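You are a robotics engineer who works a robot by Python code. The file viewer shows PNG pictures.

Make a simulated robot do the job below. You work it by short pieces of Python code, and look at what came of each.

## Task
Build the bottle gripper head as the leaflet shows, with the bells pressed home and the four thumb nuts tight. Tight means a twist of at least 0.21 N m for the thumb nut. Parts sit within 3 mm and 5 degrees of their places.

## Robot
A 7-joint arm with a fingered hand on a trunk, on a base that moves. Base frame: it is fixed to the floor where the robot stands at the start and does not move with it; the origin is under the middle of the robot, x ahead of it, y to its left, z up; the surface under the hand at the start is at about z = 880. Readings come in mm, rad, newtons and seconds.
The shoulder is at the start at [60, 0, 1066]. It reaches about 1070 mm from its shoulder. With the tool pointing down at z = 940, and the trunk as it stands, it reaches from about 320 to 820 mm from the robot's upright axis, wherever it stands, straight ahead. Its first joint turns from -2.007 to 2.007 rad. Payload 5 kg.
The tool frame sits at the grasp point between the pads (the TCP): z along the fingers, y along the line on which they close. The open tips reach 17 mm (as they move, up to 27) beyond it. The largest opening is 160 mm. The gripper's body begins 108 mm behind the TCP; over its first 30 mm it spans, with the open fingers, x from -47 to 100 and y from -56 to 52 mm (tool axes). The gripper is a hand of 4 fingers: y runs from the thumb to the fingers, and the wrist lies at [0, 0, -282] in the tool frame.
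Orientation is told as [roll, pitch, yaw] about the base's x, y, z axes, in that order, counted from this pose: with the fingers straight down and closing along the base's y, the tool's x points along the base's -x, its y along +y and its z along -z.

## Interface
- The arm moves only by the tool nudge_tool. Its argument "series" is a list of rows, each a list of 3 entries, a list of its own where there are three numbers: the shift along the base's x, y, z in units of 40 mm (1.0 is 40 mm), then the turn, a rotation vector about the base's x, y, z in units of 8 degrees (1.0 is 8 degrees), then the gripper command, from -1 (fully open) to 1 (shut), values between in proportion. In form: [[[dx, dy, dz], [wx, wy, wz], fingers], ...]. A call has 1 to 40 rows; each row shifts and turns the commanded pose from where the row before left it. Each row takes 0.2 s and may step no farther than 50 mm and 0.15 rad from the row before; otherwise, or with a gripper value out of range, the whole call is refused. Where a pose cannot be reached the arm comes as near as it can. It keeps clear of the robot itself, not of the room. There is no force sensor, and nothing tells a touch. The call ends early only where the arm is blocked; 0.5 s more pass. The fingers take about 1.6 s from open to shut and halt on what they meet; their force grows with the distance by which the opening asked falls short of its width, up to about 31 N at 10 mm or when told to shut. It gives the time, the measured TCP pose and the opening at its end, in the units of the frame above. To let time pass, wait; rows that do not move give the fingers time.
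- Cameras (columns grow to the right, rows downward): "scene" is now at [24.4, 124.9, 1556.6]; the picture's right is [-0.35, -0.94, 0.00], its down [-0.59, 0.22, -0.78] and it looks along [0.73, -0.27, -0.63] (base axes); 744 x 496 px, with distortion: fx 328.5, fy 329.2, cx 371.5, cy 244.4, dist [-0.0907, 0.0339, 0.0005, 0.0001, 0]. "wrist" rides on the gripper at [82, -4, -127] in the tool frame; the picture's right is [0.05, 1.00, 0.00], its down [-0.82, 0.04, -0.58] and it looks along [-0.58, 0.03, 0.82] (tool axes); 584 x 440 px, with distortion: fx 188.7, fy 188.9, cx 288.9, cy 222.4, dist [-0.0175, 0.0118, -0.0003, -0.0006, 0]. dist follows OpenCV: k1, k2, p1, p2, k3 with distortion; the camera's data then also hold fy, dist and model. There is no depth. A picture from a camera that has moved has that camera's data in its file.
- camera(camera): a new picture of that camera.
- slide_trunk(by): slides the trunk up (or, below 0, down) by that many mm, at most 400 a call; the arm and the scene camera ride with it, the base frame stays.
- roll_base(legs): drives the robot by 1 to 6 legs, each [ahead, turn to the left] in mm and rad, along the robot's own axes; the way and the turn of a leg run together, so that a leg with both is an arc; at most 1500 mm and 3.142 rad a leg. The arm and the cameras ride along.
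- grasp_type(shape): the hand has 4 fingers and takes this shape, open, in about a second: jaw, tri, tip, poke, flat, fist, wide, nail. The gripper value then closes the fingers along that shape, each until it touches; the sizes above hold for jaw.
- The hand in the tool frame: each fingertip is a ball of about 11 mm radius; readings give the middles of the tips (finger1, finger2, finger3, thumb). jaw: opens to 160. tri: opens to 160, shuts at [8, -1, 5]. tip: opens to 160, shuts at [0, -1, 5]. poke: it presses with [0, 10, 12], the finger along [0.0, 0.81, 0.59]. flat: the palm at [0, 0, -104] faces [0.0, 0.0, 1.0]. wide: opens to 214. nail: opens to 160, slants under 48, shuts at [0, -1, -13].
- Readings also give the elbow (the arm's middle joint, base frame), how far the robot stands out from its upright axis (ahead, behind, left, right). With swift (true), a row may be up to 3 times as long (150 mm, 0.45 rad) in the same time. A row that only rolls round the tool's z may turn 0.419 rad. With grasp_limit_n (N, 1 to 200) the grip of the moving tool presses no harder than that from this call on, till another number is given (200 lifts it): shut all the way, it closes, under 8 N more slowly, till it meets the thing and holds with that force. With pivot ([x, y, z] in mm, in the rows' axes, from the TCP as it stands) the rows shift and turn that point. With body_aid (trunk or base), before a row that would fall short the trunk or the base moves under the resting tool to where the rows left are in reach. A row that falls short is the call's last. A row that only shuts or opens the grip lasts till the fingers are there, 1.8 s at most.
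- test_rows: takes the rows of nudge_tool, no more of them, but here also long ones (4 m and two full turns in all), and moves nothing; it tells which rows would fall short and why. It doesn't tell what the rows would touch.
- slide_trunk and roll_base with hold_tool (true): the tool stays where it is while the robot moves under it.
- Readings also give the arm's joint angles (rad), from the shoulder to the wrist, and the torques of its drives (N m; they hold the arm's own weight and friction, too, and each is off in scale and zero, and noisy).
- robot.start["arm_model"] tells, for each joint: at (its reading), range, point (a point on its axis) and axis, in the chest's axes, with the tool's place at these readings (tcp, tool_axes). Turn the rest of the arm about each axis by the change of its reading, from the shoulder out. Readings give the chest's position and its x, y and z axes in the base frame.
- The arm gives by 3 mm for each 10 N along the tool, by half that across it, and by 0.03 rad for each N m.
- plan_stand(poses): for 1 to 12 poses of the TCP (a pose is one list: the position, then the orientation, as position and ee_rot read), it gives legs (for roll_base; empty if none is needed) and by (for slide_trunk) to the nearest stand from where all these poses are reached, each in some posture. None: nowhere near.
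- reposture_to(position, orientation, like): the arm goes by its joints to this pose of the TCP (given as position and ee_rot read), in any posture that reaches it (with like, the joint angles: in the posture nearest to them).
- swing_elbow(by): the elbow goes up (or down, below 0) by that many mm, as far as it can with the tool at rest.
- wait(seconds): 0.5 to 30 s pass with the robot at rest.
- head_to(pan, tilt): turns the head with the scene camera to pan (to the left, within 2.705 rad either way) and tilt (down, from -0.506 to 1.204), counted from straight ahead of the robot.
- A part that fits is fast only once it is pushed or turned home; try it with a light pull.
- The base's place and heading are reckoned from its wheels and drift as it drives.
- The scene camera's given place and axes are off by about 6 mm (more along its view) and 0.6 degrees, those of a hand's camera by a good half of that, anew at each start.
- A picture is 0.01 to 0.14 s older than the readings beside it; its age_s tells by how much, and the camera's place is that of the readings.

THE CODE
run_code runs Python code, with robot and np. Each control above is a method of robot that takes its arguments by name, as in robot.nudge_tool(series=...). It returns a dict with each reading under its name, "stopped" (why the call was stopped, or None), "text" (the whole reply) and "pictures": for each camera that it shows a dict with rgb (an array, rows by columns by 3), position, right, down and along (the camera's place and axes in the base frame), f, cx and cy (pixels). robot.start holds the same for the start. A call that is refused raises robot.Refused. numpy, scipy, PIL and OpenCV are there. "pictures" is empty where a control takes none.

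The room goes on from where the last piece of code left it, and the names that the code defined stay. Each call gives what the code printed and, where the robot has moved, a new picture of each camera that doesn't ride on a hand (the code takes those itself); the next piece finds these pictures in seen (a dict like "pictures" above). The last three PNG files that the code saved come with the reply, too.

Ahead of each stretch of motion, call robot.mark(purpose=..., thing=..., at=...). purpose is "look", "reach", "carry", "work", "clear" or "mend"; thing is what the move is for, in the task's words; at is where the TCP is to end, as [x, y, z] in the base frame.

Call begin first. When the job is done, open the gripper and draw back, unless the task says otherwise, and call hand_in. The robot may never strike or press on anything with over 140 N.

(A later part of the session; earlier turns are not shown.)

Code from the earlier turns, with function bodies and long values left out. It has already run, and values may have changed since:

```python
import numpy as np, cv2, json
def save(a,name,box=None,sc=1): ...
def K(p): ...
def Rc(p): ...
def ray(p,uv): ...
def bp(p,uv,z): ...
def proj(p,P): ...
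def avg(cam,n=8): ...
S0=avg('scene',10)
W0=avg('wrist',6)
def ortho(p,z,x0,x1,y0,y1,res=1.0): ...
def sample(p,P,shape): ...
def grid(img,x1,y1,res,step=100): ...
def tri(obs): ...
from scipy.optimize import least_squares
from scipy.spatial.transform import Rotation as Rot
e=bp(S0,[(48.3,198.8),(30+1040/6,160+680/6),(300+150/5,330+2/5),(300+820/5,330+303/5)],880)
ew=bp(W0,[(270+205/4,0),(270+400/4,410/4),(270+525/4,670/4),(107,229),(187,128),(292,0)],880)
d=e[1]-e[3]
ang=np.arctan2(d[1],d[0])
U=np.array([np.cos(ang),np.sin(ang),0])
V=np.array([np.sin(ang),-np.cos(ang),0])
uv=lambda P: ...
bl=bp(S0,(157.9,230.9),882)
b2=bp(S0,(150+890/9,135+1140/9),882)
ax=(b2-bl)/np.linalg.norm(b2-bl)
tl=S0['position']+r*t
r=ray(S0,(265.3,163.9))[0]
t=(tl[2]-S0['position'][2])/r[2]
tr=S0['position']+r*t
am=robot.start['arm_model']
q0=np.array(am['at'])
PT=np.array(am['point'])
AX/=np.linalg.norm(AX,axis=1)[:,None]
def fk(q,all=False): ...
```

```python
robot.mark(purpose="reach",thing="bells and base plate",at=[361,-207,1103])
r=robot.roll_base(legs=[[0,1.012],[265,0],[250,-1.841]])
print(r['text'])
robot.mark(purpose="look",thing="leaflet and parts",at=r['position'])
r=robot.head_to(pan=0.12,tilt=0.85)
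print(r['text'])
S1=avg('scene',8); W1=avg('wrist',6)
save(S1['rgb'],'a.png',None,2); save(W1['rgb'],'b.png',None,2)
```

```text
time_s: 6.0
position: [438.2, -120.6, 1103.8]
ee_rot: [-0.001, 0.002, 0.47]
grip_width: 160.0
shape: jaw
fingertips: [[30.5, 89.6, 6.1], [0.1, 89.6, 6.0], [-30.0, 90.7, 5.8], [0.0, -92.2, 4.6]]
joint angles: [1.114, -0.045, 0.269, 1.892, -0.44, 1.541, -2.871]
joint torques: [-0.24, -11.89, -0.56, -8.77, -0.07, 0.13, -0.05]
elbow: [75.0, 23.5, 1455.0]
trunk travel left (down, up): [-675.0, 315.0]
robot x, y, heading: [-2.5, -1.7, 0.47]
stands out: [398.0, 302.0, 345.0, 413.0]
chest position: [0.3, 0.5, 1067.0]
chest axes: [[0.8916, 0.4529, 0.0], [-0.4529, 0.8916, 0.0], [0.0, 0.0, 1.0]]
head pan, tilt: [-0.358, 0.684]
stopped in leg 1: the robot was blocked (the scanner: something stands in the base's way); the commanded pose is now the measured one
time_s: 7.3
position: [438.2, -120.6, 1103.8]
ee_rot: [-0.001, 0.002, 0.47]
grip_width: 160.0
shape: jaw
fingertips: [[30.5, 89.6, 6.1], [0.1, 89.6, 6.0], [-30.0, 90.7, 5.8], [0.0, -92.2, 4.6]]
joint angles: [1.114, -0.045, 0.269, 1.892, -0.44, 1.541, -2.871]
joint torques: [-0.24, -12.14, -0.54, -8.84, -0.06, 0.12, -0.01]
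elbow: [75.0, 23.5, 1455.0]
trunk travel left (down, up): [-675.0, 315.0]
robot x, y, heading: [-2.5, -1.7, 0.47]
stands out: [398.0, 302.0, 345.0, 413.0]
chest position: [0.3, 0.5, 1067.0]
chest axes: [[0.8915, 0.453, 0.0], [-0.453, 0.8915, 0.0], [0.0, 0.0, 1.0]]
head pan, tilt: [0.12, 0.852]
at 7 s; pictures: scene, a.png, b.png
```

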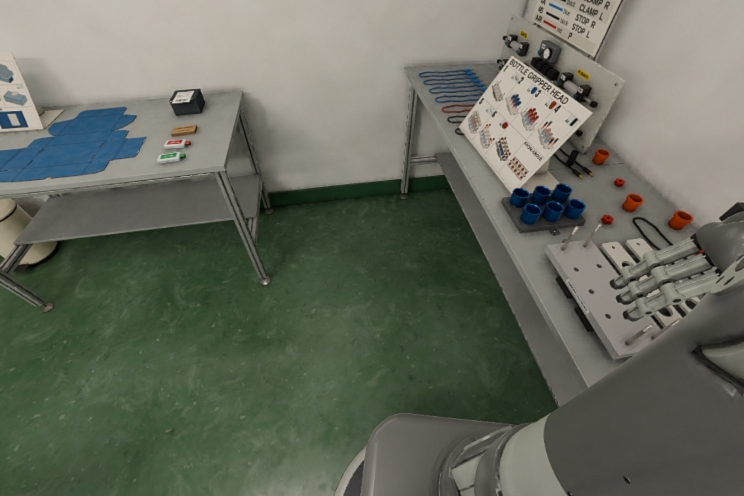

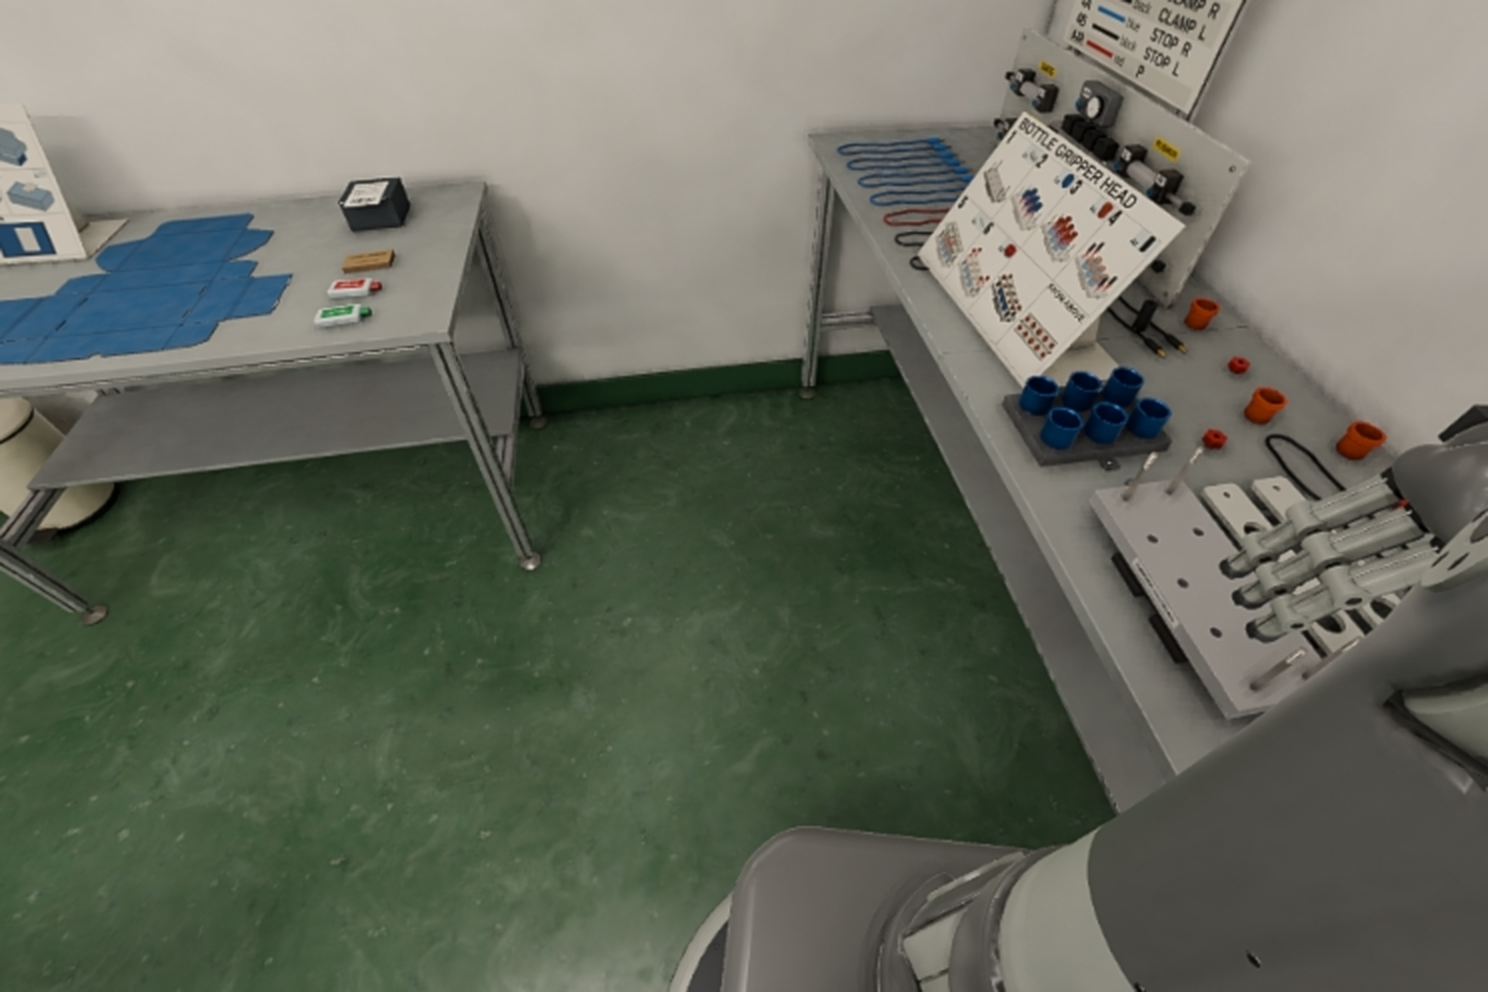

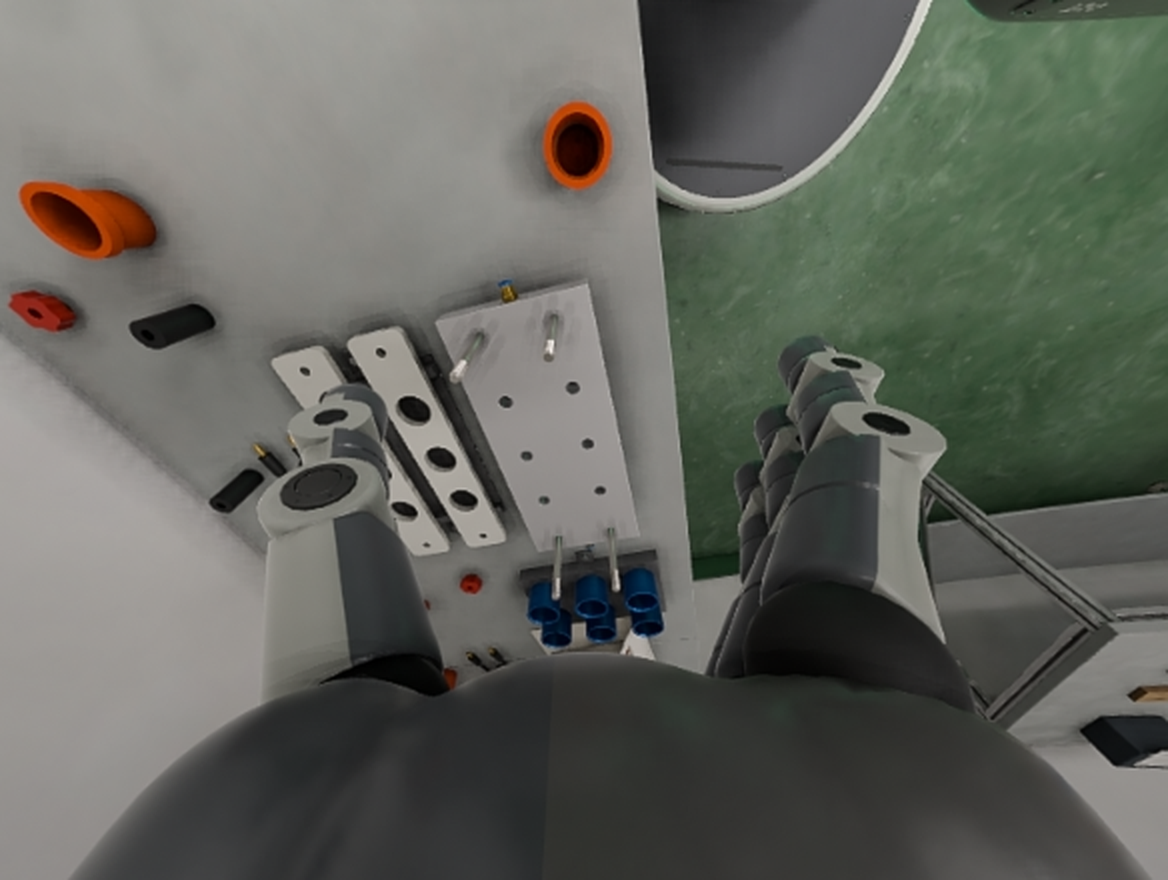

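```python
pts=np.array([(657,197),(690,208),(730,212),(770,203),(820,172),(870,115),(910,50),(932,2)])/2
h=0.47; Rz=lambda a: Rot.from_euler('z',a).as_matrix()
for z in [150,200,250,300]:
    print(z,(bp(W1,pts,z)@Rz(h))[:,:2].round().tolist())
for z in [150,200,250,300]:
    print(z,(bp(S1,np.array([(672,990),(685,940),(730,893)])/2,z)@Rz(h))[:,:2].round().tolist())
print('leg',uv(tri([(S0,(151.5,323)),(S1,(807/2,393/2))])[0]), uv(bp(S1,(807/2,393/2),5)), 'corner',uv(bp(S1,(808/2,135/2),880)))
print('other', uv(bp(S1,np.array([(530,563),(538,423),(95,615)])/2,5)), uv(bp(S1,np.array([(450,334),(487,180)])/2,880)))
print('shelf',tri([(S0,(30+750/6,160+605/6)),(S1,(870/2,308/2))]), uv(tri([(S0,(30+750/6,160+605/6)),(S1,(870/2,308/2))])[0]))
```

```text
150 [[279.0, -117.0], [297.0, -33.0], [300.0, 67.0], [276.0, 159.0], [211.0, 254.0], [109.0, 319.0], [14.0, 347.0], [-46.0, 350.0]]
200 [[278.0, -126.0], [295.0, -45.0], [298.0, 50.0], [275.0, 137.0], [212.0, 228.0], [116.0, 290.0], [25.0, 317.0], [-32.0, 319.0]]
250 [[277.0, -135.0], [293.0, -58.0], [295.0, 32.0], [274.0, 116.0], [214.0, 202.0], [122.0, 261.0], [36.0, 286.0], [-18.0, 289.0]]
300 [[275.0, -144.0], [291.0, -71.0], [293.0, 15.0], [273.0, 94.0], [216.0, 176.0], [129.0, 232.0], [47.0, 256.0], [-4.0, 258.0]]
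150 [[72.0, 297.0], [149.0, 287.0], [235.0, 217.0]]
200 [[70.0, 292.0], [144.0, 283.0], [227.0, 215.0]]
250 [[68.0, 287.0], [140.0, 279.0], [219.0, 213.0]]
300 [[66.0, 283.0], [135.0, 274.0], [212.0, 211.0]]
leg [2193.96  461.59 -343.17] [1811.35  343.11    5.  ] corner [1847.93  292.07  880.  ]
other [[ 1210.17  -595.86     5.  ]
 [ 1800.33  -604.64     5.  ]
 [ 1207.27 -1820.72     5.  ]] [[1067.94 -516.24  880.  ]
 [1704.56 -526.82  880.  ]]
shelf (array([2584.36, 1171.44, -276.03]), [array([-1.4, -0.2]), array([0.8, 0.8])]) [2696.51  883.2  -276.03]
at 7 s; pictures: none, as the robot has not moved
```

```python
def simlegs(x,y,h,legs,n=10):
    out=[]
    for s,t in legs:
        for i in range(n*10):
            x+=s/(n*10)*np.cos(h+t/(n*20)); y+=s/(n*10)*np.sin(h+t/(n*20)); h+=t/(n*10)
            if i%10==9: out.append((x,y,h))
    return np.array(out)
tgt=430*U+60*V; hf=ang-np.pi/2
h1=np.radians(56)
def mk(a): return [[-110,0],[-50,h1-0.47],[a[0],0],[a[1],hf-h1]]
a=least_squares(lambda a: simlegs(-2.5,-1.7,0.47,mk(a))[-1,:2]-tgt[:2],[300,200]).x
legs=[[float(round(s,1)),float(round(t,3))] for s,t in mk(a)]; print(legs)
o=simlegs(-2.5,-1.7,0.47,legs)
hand=np.c_[o[:,0]+453*np.cos(o[:,2]-0.737),o[:,1]+453*np.sin(o[:,2]-0.737),0*o[:,0]]
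print(np.c_[uv(np.c_[o[:,:2],0*o[:,0]])[:,:2],uv(hand)[:,:2]][::3].round())
robot.mark(purpose="reach",thing="bells and base plate",at=[361,-207,1103])
r=robot.roll_base(legs=legs)
print(r['text'])
S2=avg('scene',8); W2=avg('wrist',6)
save(S2['rgb'],'a.png',None,2); save(W2['rgb'],'b.png',None,2)
```

```text
[[-110.0, 0.0], [-50.0, 0.507], [373.1, 0.0], [330.4, -1.806]]
[[ -14.   -3.  228.  380.]
 [ -45.  -12.  196.  371.]
 [ -77.  -21.  164.  362.]
 [-109.  -30.  132.  353.]
 [-124.  -33.  173.  309.]
 [-139.  -34.  206.  260.]
 [-154.  -32.  232.  206.]
 [ -86.  -48.  311.  170.]
 [  23.  -74.  420.  144.]
 [ 132. -100.  529.  118.]
 [ 237. -123.  589.  163.]
 [ 333. -101.  486.  325.]
 [ 404.  -34.  316.  410.]
 [ 430.   60.  125.  396.]]
time_s: 16.4
position: [386.9, -178.2, 1103.2]
ee_rot: [0.0, 0.0, -0.775]
grip_width: 160.0
shape: jaw
fingertips: [[30.5, 89.6, 6.1], [0.1, 89.6, 6.0], [-30.0, 90.7, 5.8], [0.0, -92.2, 4.6]]
joint angles: [1.112, -0.045, 0.267, 1.892, -0.44, 1.539, -2.869]
joint torques: [-0.12, -11.98, -0.59, -9.08, 0.0, 0.11, -0.06]
elbow: [407.8, 211.2, 1453.0]
trunk travel left (down, up): [-675.0, 315.0]
robot x, y, heading: [360.5, 272.8, -0.775]
stands out: [398.0, 302.0, 345.0, 413.0]
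chest position: [358.3, 275.6, 1065.8]
chest axes: [[0.7146, -0.6995, 0.0001], [0.6995, 0.7146, 0.0], [0.0, 0.0001, 1.0]]
head pan, tilt: [0.12, 0.852]
cut short: leg 4
at 16 s; pictures: scene, a.png, b.png
```

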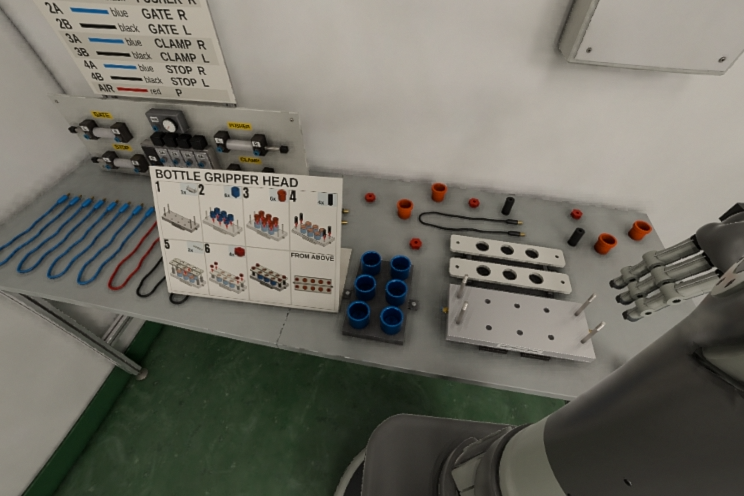

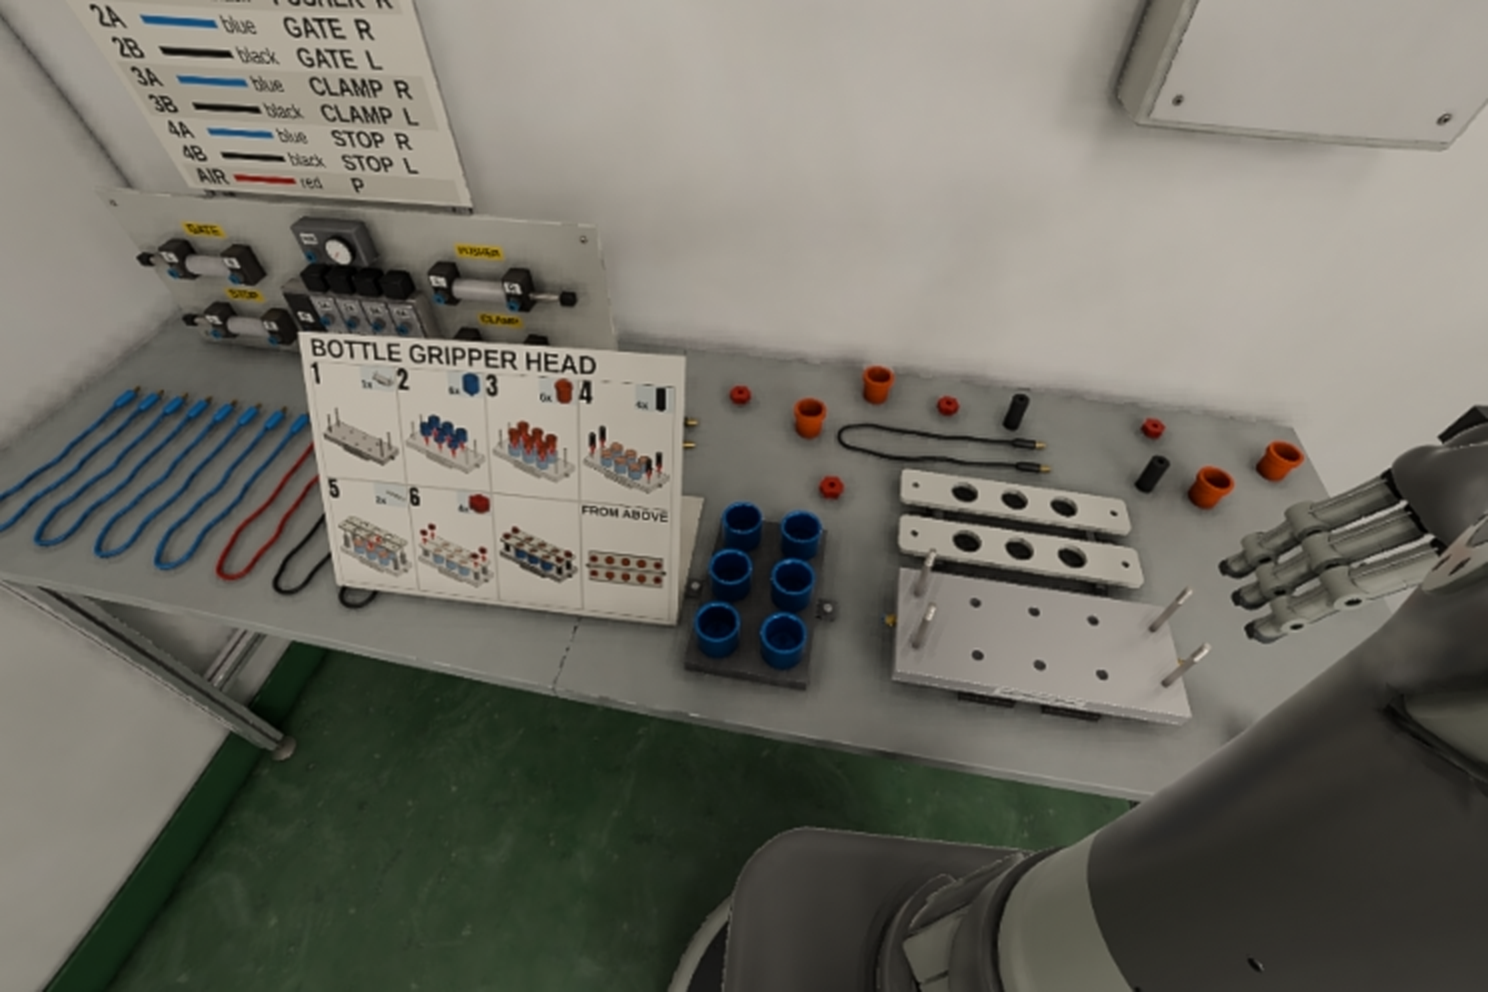

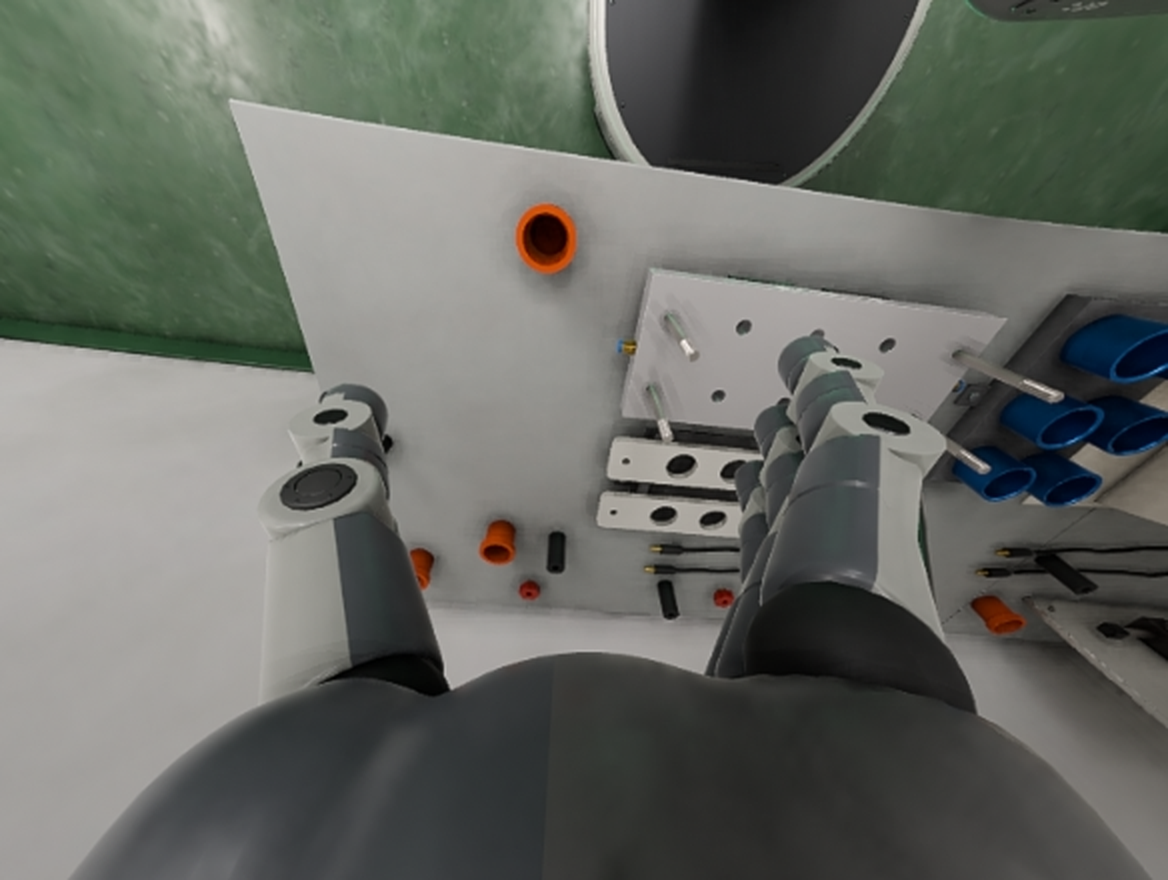

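```python
save(S2['rgb'],'a.png',(145,160,350,320),7)
save(S2['rgb'],'b.png',(330,170,660,370),4.5)
save(W2['rgb'],'c.png',(230,90,584,330),4)
```

```text
at 16 s; pictures: a.png, b.png, c.png
```

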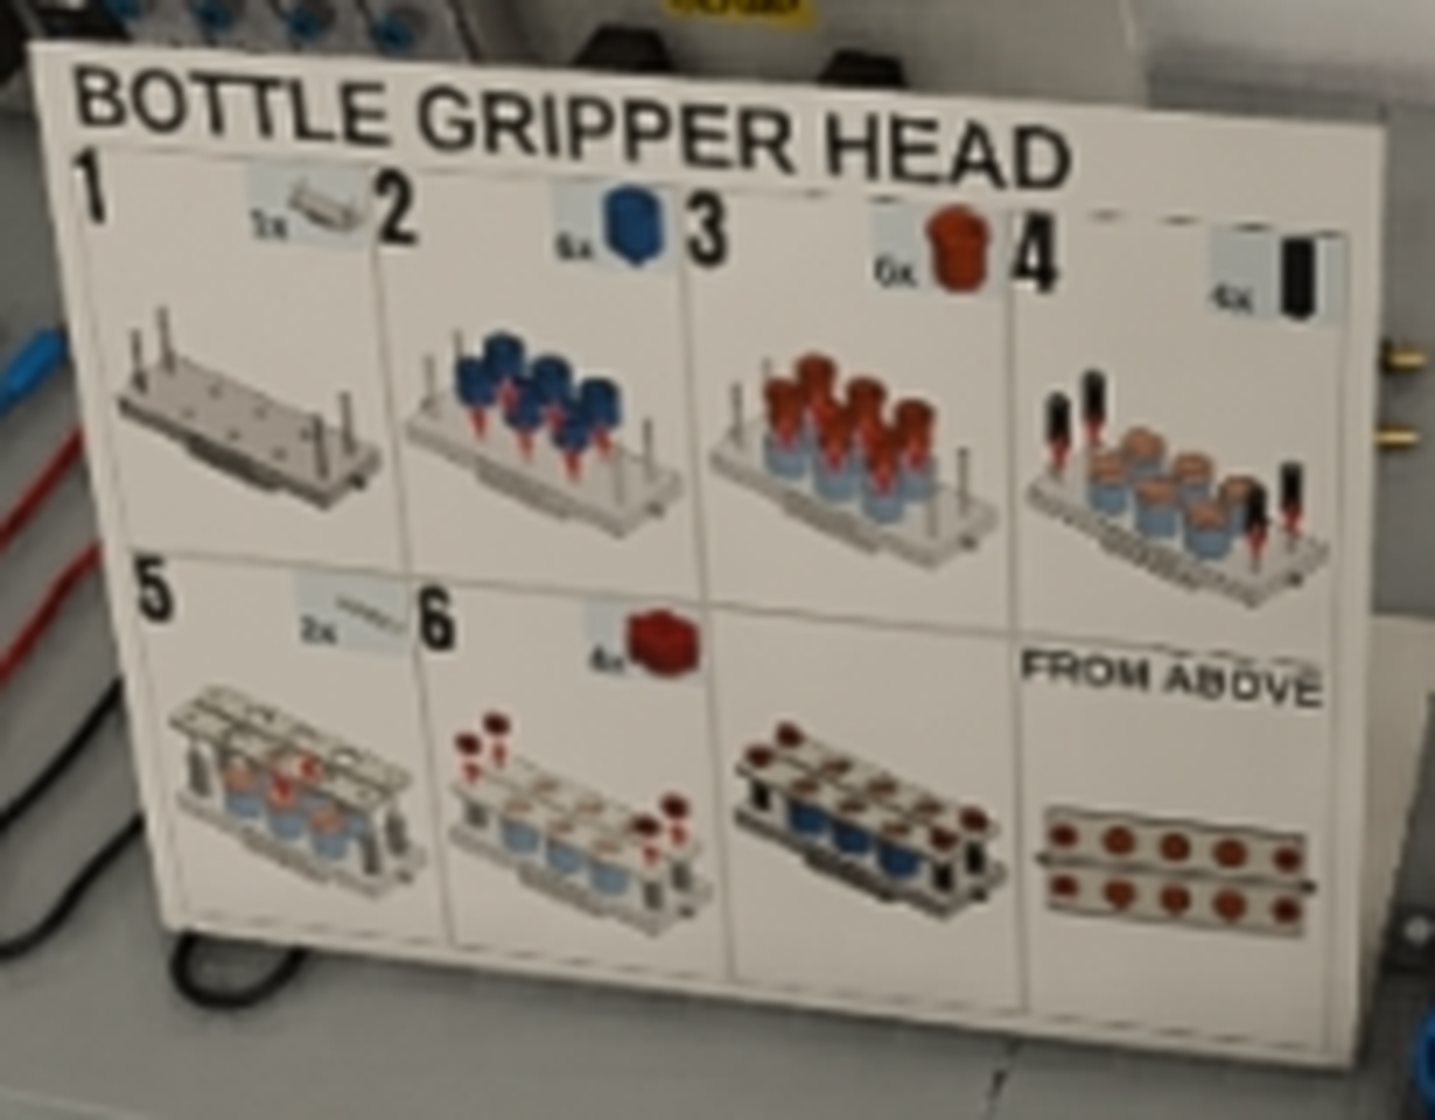

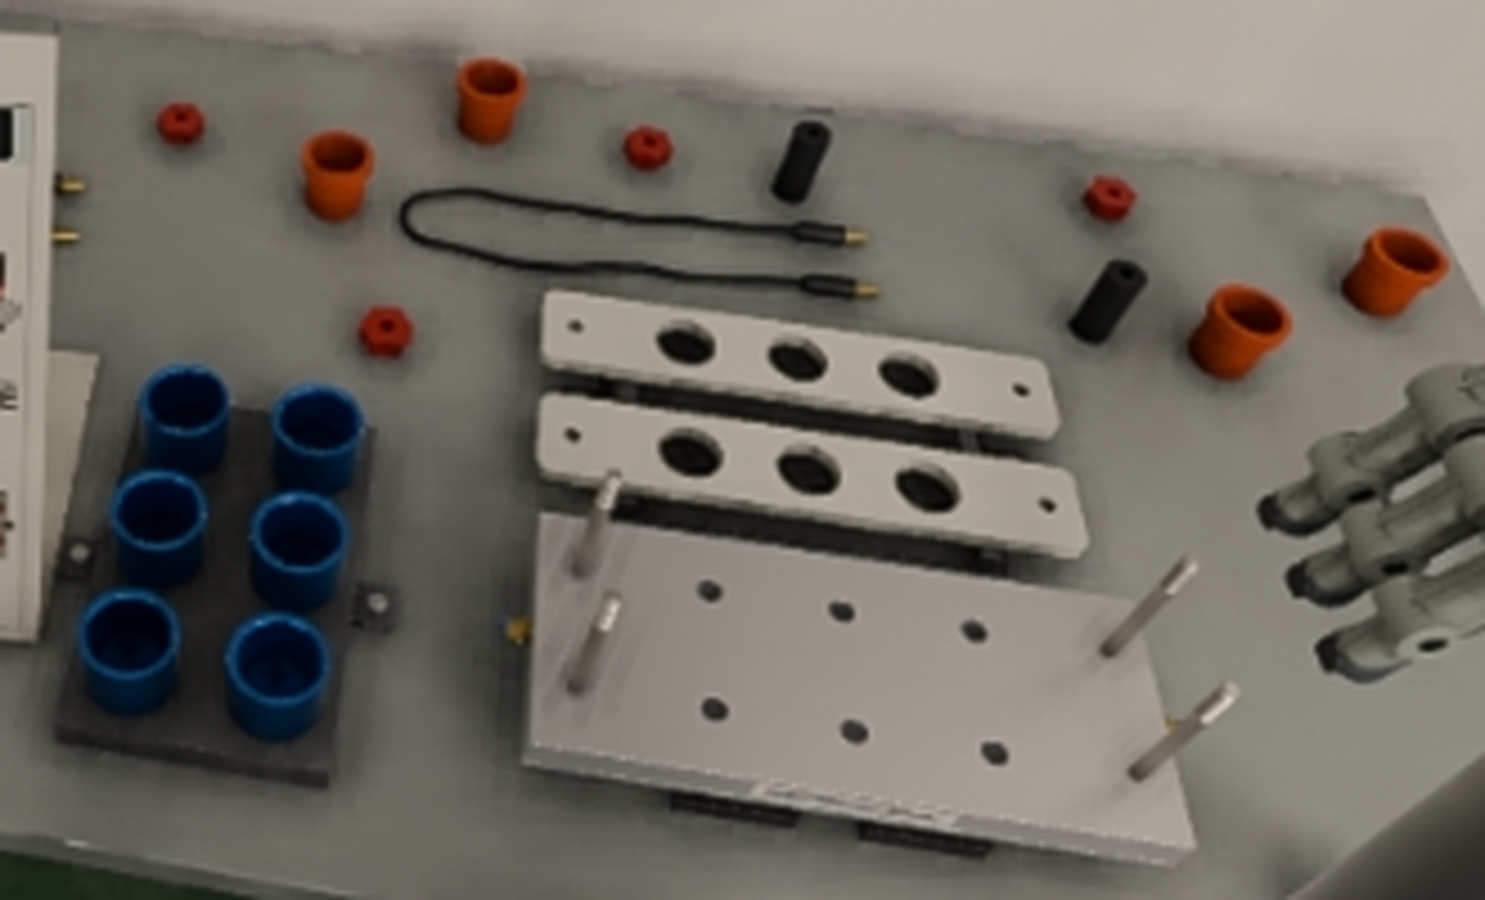

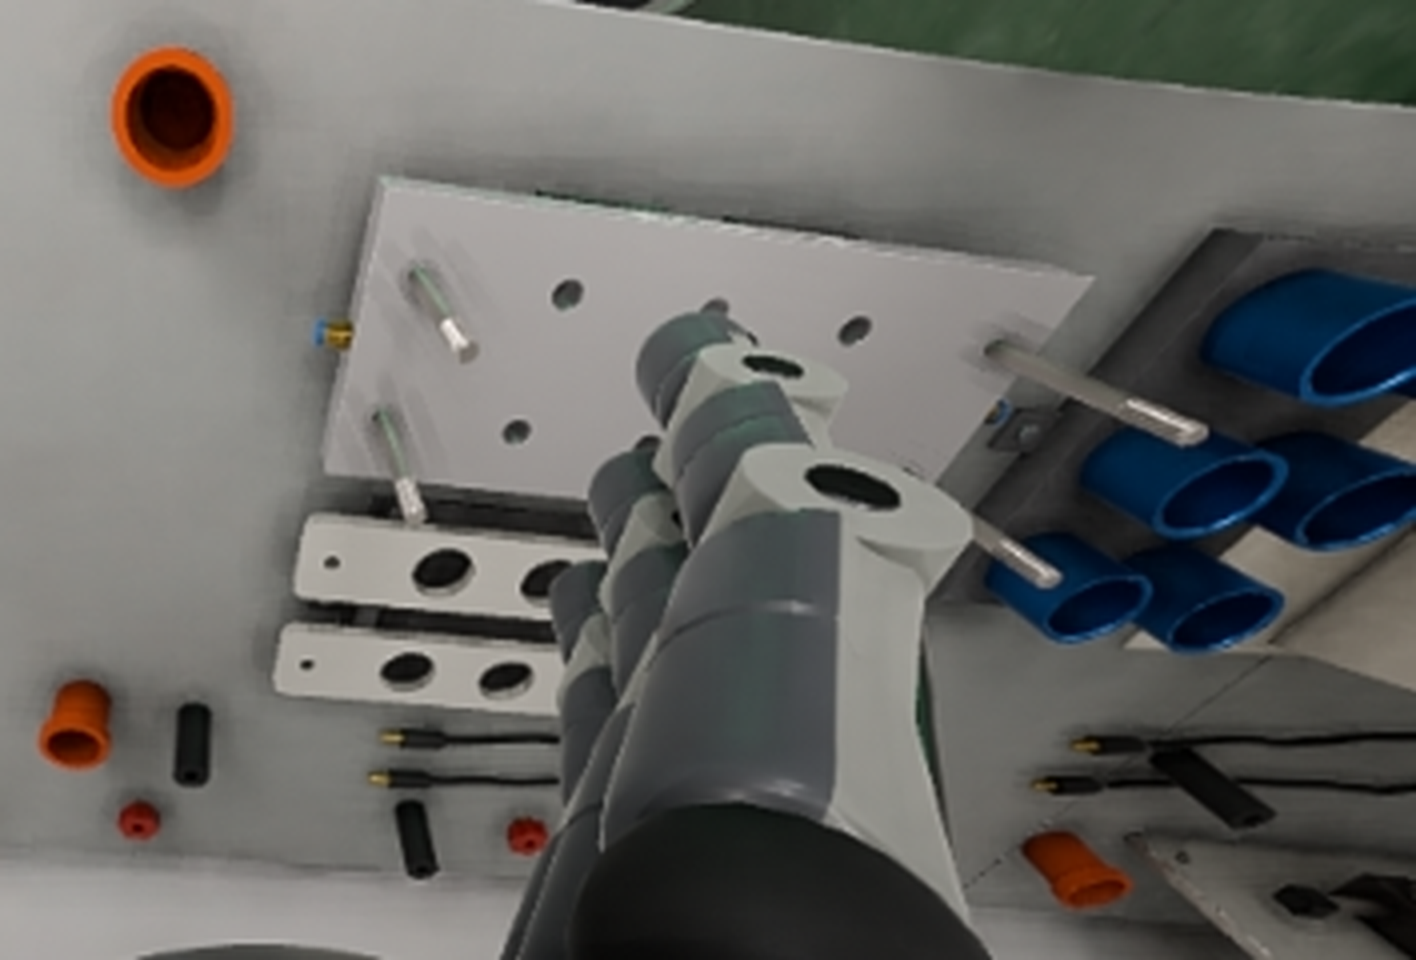

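```python
PICS={'S0':(S0,'s',0),'W0':(W0,'w',0),'S1':(S1,'s',1),'W1':(W1,'w',1),'S2':(S2,'s',2),'W2':(W2,'w',2)}
OBS=[]
def add(pic,x0,y0,sc,d,w=1.0):
    for k,(X,Y) in d.items(): OBS.append((pic,k,np.array([x0+(X+.5)/sc-.5,y0+(Y+.5)/sc-.5]),w))
add('S2',330,170,4.5,dict(Hfl=(709,591),Hfm=(842,611),Hfr=(974,631),Hnl=(714,709),Hnm=(854,731),Hnr=(994,753),
 Bfl=(580,571),Bnl=(575,688),Bfr=(1109,651),Bnr=(1137,774),Tfl=(614,478),Tnl=(613,598),Tfr=(1187,564),Tnr=(1229,689),
 Pfl=(575,326),Pfr=(1020,389),Pnl=(572,435),Pnr=(1047,505),bfl=(185,400),bfr=(318,420),bml=(159,509),bmr=(299,531),bnl=(129,632),bnr=(278,657),
 scr=(377,603),N1=(181,118),N2=(387,326),N3=(650,143),N4=(1113,194),L2=(338,153),L3=(492,78),L5=(1252,311),L6=(1410,254),S2=(813,134),S3=(1127,273)))
add('W2',230,90,4,dict(Hnr=(567,294),Hnl=(854,330),Hfr=(516,431),Bnr=(417,271),Bfr=(380,414),Bnl=(993,350),Tnr=(466,350),Tfr=(415,516),Tnl=(1196,433),Tfl=(1050,577),
 Pnr=(332,562),Pfr=(307,664),bmr=(1221,496),bfr=(1095,605),bfl=(1221,616),scr=(1029,432),N4=(139,826),N3=(527,841),L5=(75,745),L4=(173,117),L1=(1094,889),S3=(191,777),S2=(421,870),S1=(1253,819)))
add('S0',230,170,5,dict(Hfl=(620,522),Hfm=(724,561),Hfr=(835,601),Hnl=(559,600),Hnm=(667,642),Hnr=(783,687),Bfl=(519,485),Bnl=(457,560),Bfr=(954,645),Bnr=(906,736),
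 Tfl=(509,376),Tnl=(441,447),Tfr=(967,532),Tnr=(916,627),Pfl=(674,338),Pfr=(1056,461),Pnl=(612,410),Pnr=(1011,546),bfl=(290,311),bfr=(381,342),bml=(217,374),bmr=(310,407),bnl=(136,443),bnr=(233,481),
 N1=(460,146),N2=(519,312),N3=(850,225),N4=(1283,337),L1=(331,75),L2=(550,184),L3=(722,154),L4=(1080,896),S1=(231,130),S2=(978,227),S3=(1204,379),scr=(380,498)))
add('W1',0,0,2,dict(Hnr=(573,387),Hnm=(587,443),Hnl=(600,490),Hfr=(506,402),Hfm=(527,456),Hfl=(544,500),Bnr=(553,318),Bfr=(481,335),Bnl=(611,531),Bfl=(559,539),Tnr=(549,356),Tfr=(456,378),Tnl=(617,588),Tfl=(556,597),
 Pnr=(381,352),Pnl=(483,535),Pfr=(305,371),Pfl=(427,544),L4=(578,145),L5=(70,220),N4=(37,312),S3=(149,334),S2=(222,504),N2=(472,586)),0.7)
add('W0',0,0,2,dict(L4=(730,324),L5=(428,494),S4=(387,345),S3=(471,545),S2=(519,628),N3=(557,634),N2=(703,633),Pnr=(604,499),Pfr=(555,528),Pnl=(707,594),Pfl=(661,613),Hfr=(713,503)),0.7)
def corr(p,c,dr=None):
    q=dict(p); R=Rc(p); pos=np.array(p['position'],float)+R.T@c[:3]; R=Rot.from_rotvec(c[3:]).as_matrix()@R
    if dr is not None:
        Z=Rz(dr[2]); pos=Z@pos+np.array([dr[0],dr[1],0]); R=R@Z.T
    q['position']=pos; q['right'],q['down'],q['along']=R; return q
names=sorted(set(o[1] for o in OBS)); 
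X0=np.array([bp(PICS[[o for o in OBS if o[1]==n][0][0]][0],[o for o in OBS if o[1]==n][0][2],920) for n in names])
def unpack(x):
    cs,cw=x[:6],x[6:12]; dr={0:x[12:15],1:x[12:15]+x[15:18],2:None}
    return {k:corr(p,cs if t=='s' else cw,dr[s]) for k,(p,t,s) in PICS.items()},dict(zip(names,x[18:].reshape(-1,3)))
def res(x):
    P,X=unpack(x); r=[]
    for k in P:
        oo=[o for o in OBS if o[0]==k]
        if oo: r.append(((proj(P[k],np.array([X[o[1]] for o in oo]))-np.array([o[2] for o in oo]))*np.array([o[3] for o in oo])[:,None]/0.3).ravel())
    r+= [x[:3]/5,x[3:6]/0.008,x[6:9]/2.5,x[9:12]/0.005,x[12:14]/20,[x[14]/0.03],x[15:17]/6,[x[17]/0.015],[(X['S4'][2]-X['S3'][2])/0.3]]
    return np.concatenate(r)
sol=least_squares(res,np.r_[np.zeros(18),X0.ravel()],loss='soft_l1',x_scale='jac')
print(sol.x[:18].round(4).tolist(), np.sqrt(np.mean(sol.fun**2)))
PC,XP=unpack(sol.x)
for n in names: print(n,XP[n],uv(XP[n]))
```

```text
[-1.1058, 3.0684, -1.6432, 0.0054, -0.0018, -0.002, 0.3414, 0.5319, 0.3412, 0.0023, -0.0008, -0.0052, -11.3977, 12.9898, -0.0125, -0.3212, -3.3809, -0.0085] 0.8730623257381048
Bfl [676.58  -5.75 921.66] [494.78 461.49 921.66]
Bfr [ 484.13 -177.59  919.3 ] [236.81 458.08 919.3 ]
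Bnl [635.43  41.14 918.75] [496.15 399.13 918.75]
Bnr [ 441.63 -129.29  919.52] [238.12 393.76 919.52]
Hfl [629.85 -49.33 919.19] [430.89 462.04 919.19]
Hfm [581.24 -91.64 919.93] [366.47 460.37 919.93]
Hfr [ 533.26 -134.77  919.46] [301.96 459.73 919.46]
Hnl [587.05  -1.52 918.66] [431.65 397.87 918.66]
Hnm [538.78 -44.18 918.94] [367.24 396.69 918.94]
Hnr [490.53 -86.9  918.85] [302.82 395.56 918.85]
L1 [1193.13    0.27  914.57] [879.58 806.17 914.57]
L2 [ 983.09 -118.07  912.69] [644.79 751.43 912.69]
L3 [ 975.3  -248.16  913.74] [551.13 842.05 913.74]
L4 [ 335.46 -165.46  912.26] [135.42 348.67 912.26]
L5 [ 548.8  -462.77  912.94] [ 91.74 711.98 912.94]
L6 [  520.18 -1098.47   589.65] [-358.98 1161.18  589.65]
N1 [1092.92  -77.32  888.98] [753.28 795.63 888.98]
N2 [870.96 -59.9  889.89] [601.45 632.78 889.89]
N3 [ 884.88 -312.11  887.64] [441.27 828.08 887.64]
N4 [ 662.83 -523.98  888.98] [134.41 834.16 888.98]
Pfl [ 801.08 -144.77  894.65] [492.59 648.1  894.65]
Pfr [ 608.34 -315.78  894.36] [234.96 643.89 894.36]
Pnl [747.27 -83.93 895.1 ] [494.06 566.9  895.1 ]
Pnr [ 554.18 -255.15  894.93] [236.02 562.6  894.93]
S1 [1120.24   87.98  925.96] [885.13 692.25 925.96]
S2 [ 805.92 -368.25  922.29] [345.12 816.09 922.29]
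S3 [ 611.75 -417.26  923.84] [168.89 720.98 923.84]
S4 [ 358.64 -454.49  923.84] [-42.83 577.37 923.84]
Tfl [677.42  -6.3  999.4 ] [495.04 462.48 999.4 ]
Tfr [ 486.44 -177.88  997.57] [238.31 459.86 997.57]
Tnl [634.82  41.83 999.86] [496.17 398.2  999.86]
Tnr [ 442.34 -129.38  999.17] [238.59 394.31 999.17]
bfl [872.63  88.12 931.36] [702.73 524.81 931.36]
bfr [819.84  41.4  931.8 ] [632.24 523.57 931.8 ]
bml [827.4  139.44 930.38] [704.07 456.41 930.38]
bmr [773.2   94.08 933.56] [633.47 453.21 933.56]
bnl [779.93 192.6  931.71] [705.01 385.15 931.71]
bnr [728.   145.22 930.65] [634.72 384.98 930.65]
scr [740.46  65.38 879.34] [589.94 452.25 879.34]
at 16 s; pictures: none, as the robot has not moved
```

```python
import time
RB=Rz(hf); R0=np.diag([-1.,1,-1])
toB=lambda P: np.array(P,float)@RB
frB=lambda P: np.array(P,float)@RB.T
def eeR(e): return Rot.from_euler('xyz',e).as_matrix()@R0
robot.mark(purpose="reach",thing="bell",at=frB([385,635,925]).round().tolist())
r=robot.grasp_type(shape='tip'); print(r['text'])
S3=avg('scene',4); W3=avg('wrist',4)
save(S3['rgb'],'a.png',(560,160,744,380),5); save(W3['rgb'],'b.png',None,2)
```

```text
time_s: 17.3
position: [386.8, -178.3, 1103.2]
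ee_rot: [0.0, 0.0, -0.775]
grip_width: 160.0
shape: tip
fingertips: [[29.6, 123.2, -13.0], [0.1, 89.6, 6.0], [-29.6, 123.1, -13.4], [-0.2, -93.2, 3.9]]
joint angles: [1.112, -0.045, 0.267, 1.892, -0.44, 1.539, -2.869]
joint torques: [-0.11, -11.79, -0.92, -8.95, 0.03, 0.14, -0.06]
elbow: [407.8, 211.2, 1453.0]
trunk travel left (down, up): [-675.0, 315.0]
robot x, y, heading: [360.5, 272.8, -0.775]
stands out: [398.0, 302.0, 345.0, 414.0]
chest position: [358.3, 275.5, 1065.8]
chest axes: [[0.7143, -0.6998, 0.0], [0.6998, 0.7143, 0.0], [0.0, 0.0, 1.0]]
head pan, tilt: [0.12, 0.852]
at 17 s; pictures: scene, a.png, b.png
```

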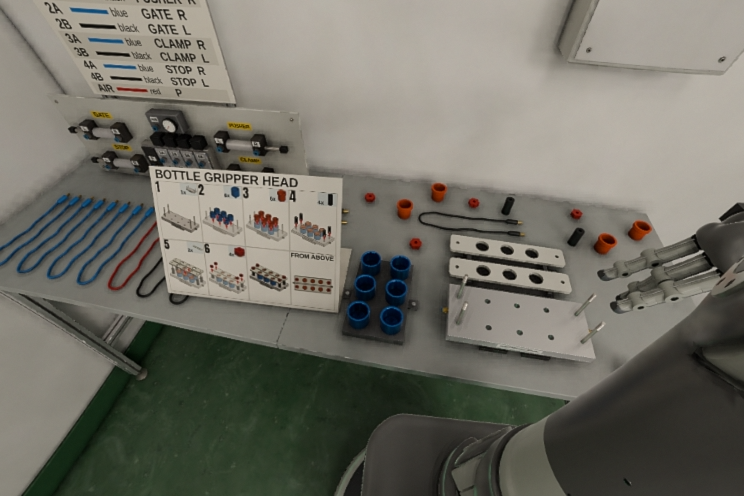

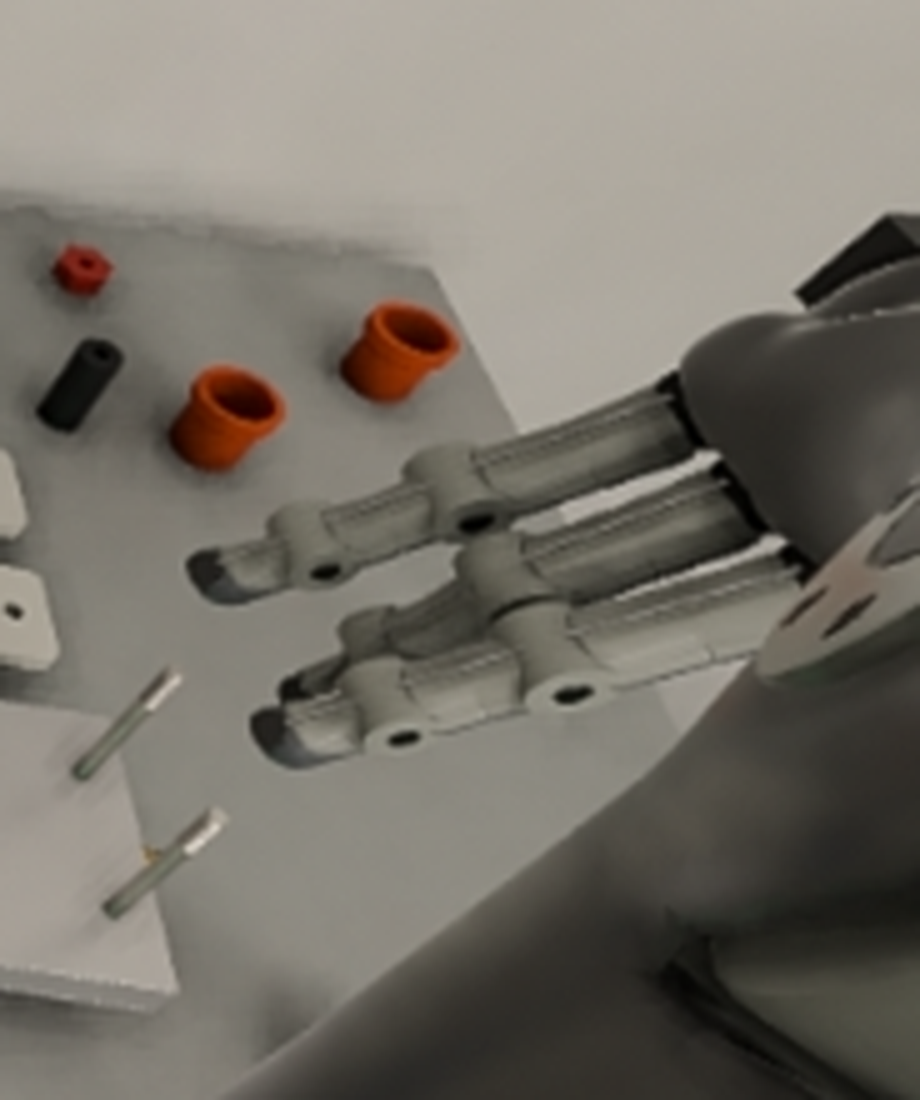

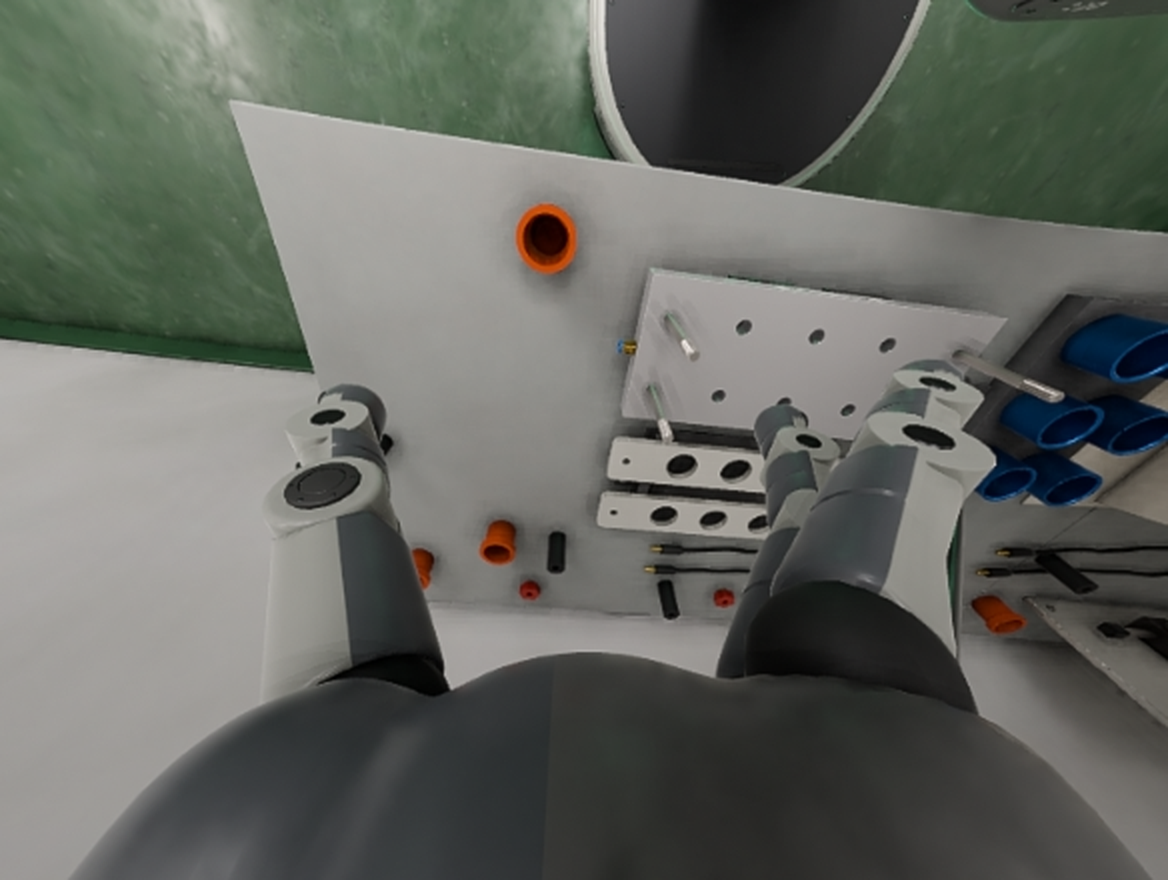

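```python
def T3(*a):
    X,e=tri([(PC[k],np.array(p,float)) for k,p in a]); return toB(X).round(1),[x.tolist() for x in e]
print('leaf TR',T3(('S0',(265.0,163.7)),('S2',(145+1385/7-.5,160+127/7-.5)),('S1',(1185/2,227/2))))
print('leaf TL',T3(('S0',(164.6,144.0)),('S2',(145+28/7-.5,160+42/7-.5)),('S1',(1022/2,112/2))))
print('leaf BR',toB(bp(PC['S2'],(145+1355/7-.5,160+1066/7-.5),876)),'BL',toB(bp(PC['S2'],(145+165/7-.5,160+928/7-.5),876)))
print('foot',toB(bp(PC['S2'],(703/2,497/2),876)))
print('panel TR',T3(('S0',(273,126)),('S2',(598/2,224/2)),('S1',(1250/2,160/2))))
print('panel BR',toB(bp(PC['S0'],(230+268/5,170+110/5),874)),toB(bp(PC['W2'],(230+1127/4,90+835/4),874)))
print('pusher knob',T3(('S2',(569/2,298/2)),('S1',(1187/2,208/2))))
print('box BL screw',T3(('S0',(453,91)),('S2',(1177/2,100/2))),'BR screw',T3(('S0',(551,106)),('S2',(1444/2,120/2))))
print('box BL',T3(('S0',(444,101)),('S2',(1140/2,125/2))))
print('wall',toB(bp(PC['S2'],[(330+300/4.5,170+52/4.5),(330+1100/4.5,170+150/4.5),(330+1425/4.5,170+195/4.5)],874)),toB(bp(PC['W2'],[(230+0/4,90+855/4),(230+450/4,90+880/4)],874)))
print('edge',toB(bp(PC['W2'],[(115,50),(325,83),(583,117)],874)))
print('L6',toB(bp(PC['S2'],(330+1410/4.5-.4,170+254/4.5-.4),913)))
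S3c=corr(S3,sol.x[:6]); W3c=corr(W3,sol.x[6:12])
Rt=eeR(r['ee_rot']); Pt=np.array(r['position'])
def intool(p,uv_,x):
    d=ray(p,uv_)[0]@Rt; o=(p['position']-Pt)@Rt; return (o+d*(x-o[0])/d[0]).round(0)
for n,px,x in [('thumbJ1',(322,484),14),('thumbJ2',(328,416),12),('f2J2',(808,441),12),('f1J1',(929,436),43),('f1J2',(938,384),42)]: print(n,intool(W3c,np.array(px)/2,x))
for n,px,x in [('f1J1',(573,693),43),('f1J2',(404,738),42),('f3J1',(478,522),-17),('f2J1',(515,604),13)]: print(n,intool(S3c,np.array(px)/5+[560,160],x))
```

```text
leaf TR (array([ 556.7,  765.6, 1136.5]), [[0.6, 0.3], [-0.1, 0.3], [-0.1, -0.7]])
leaf TL (array([ 536. , 1197.4, 1134. ]), [[0.1, 0.4], [-0.4, 0.5], [0.6, -0.5]])
leaf BR [403.7  757.51 876.  ] BL [ 379.66 1182.4   876.  ]
foot [593.85 766.87 876.  ]
panel TR (array([ 792.2,  933.5, 1145.3]), [[-0.5, 0.7], [-0.0, -0.4], [0.9, -0.3]])
panel BR [792.37 937.86 874.  ] [792.65 939.38 874.  ]
pusher knob (array([ 770.1,  984.5, 1043.8]), [[-0.1, 0.3], [0.3, -0.2]])
box BL screw (array([ 815.6,  310. , 1327.4]), [[-0.2, 0.8], [0.5, -1.1]]) BR screw (array([ 813.6,   66.3, 1325.6]), [[-0.3, 0.9], [0.9, -1.4]])
box BL (array([ 822.9,  332.5, 1297.9]), [[-0.1, 0.4], [0.2, -0.5]])
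wall [[ 897.36  683.12  874.  ]
 [ 894.93  121.01  874.  ]
 [ 890.59 -100.77  874.  ]] [[912.47  20.75 874.  ]
 [914.05 406.43 874.  ]]
edge [[292.43 -88.98 874.  ]
 [296.76 210.39 874.  ]
 [304.33 637.24 874.  ]]
L6 [783.39 -26.94 913.  ]
thumbJ1 [ 14. -70. -51.]
thumbJ2 [ 12. -88. -14.]
f2J2 [ 12.  80. -18.]
f1J1 [ 43.  71. -61.]
f1J2 [ 42.  97. -32.]
f1J1 [ 43.  77. -60.]
f1J2 [ 42. 104. -29.]
f3J1 [-17.  77. -61.]
f2J1 [ 13.  79. -60.]
at 17 s; pictures: none, as the robot has not moved
```

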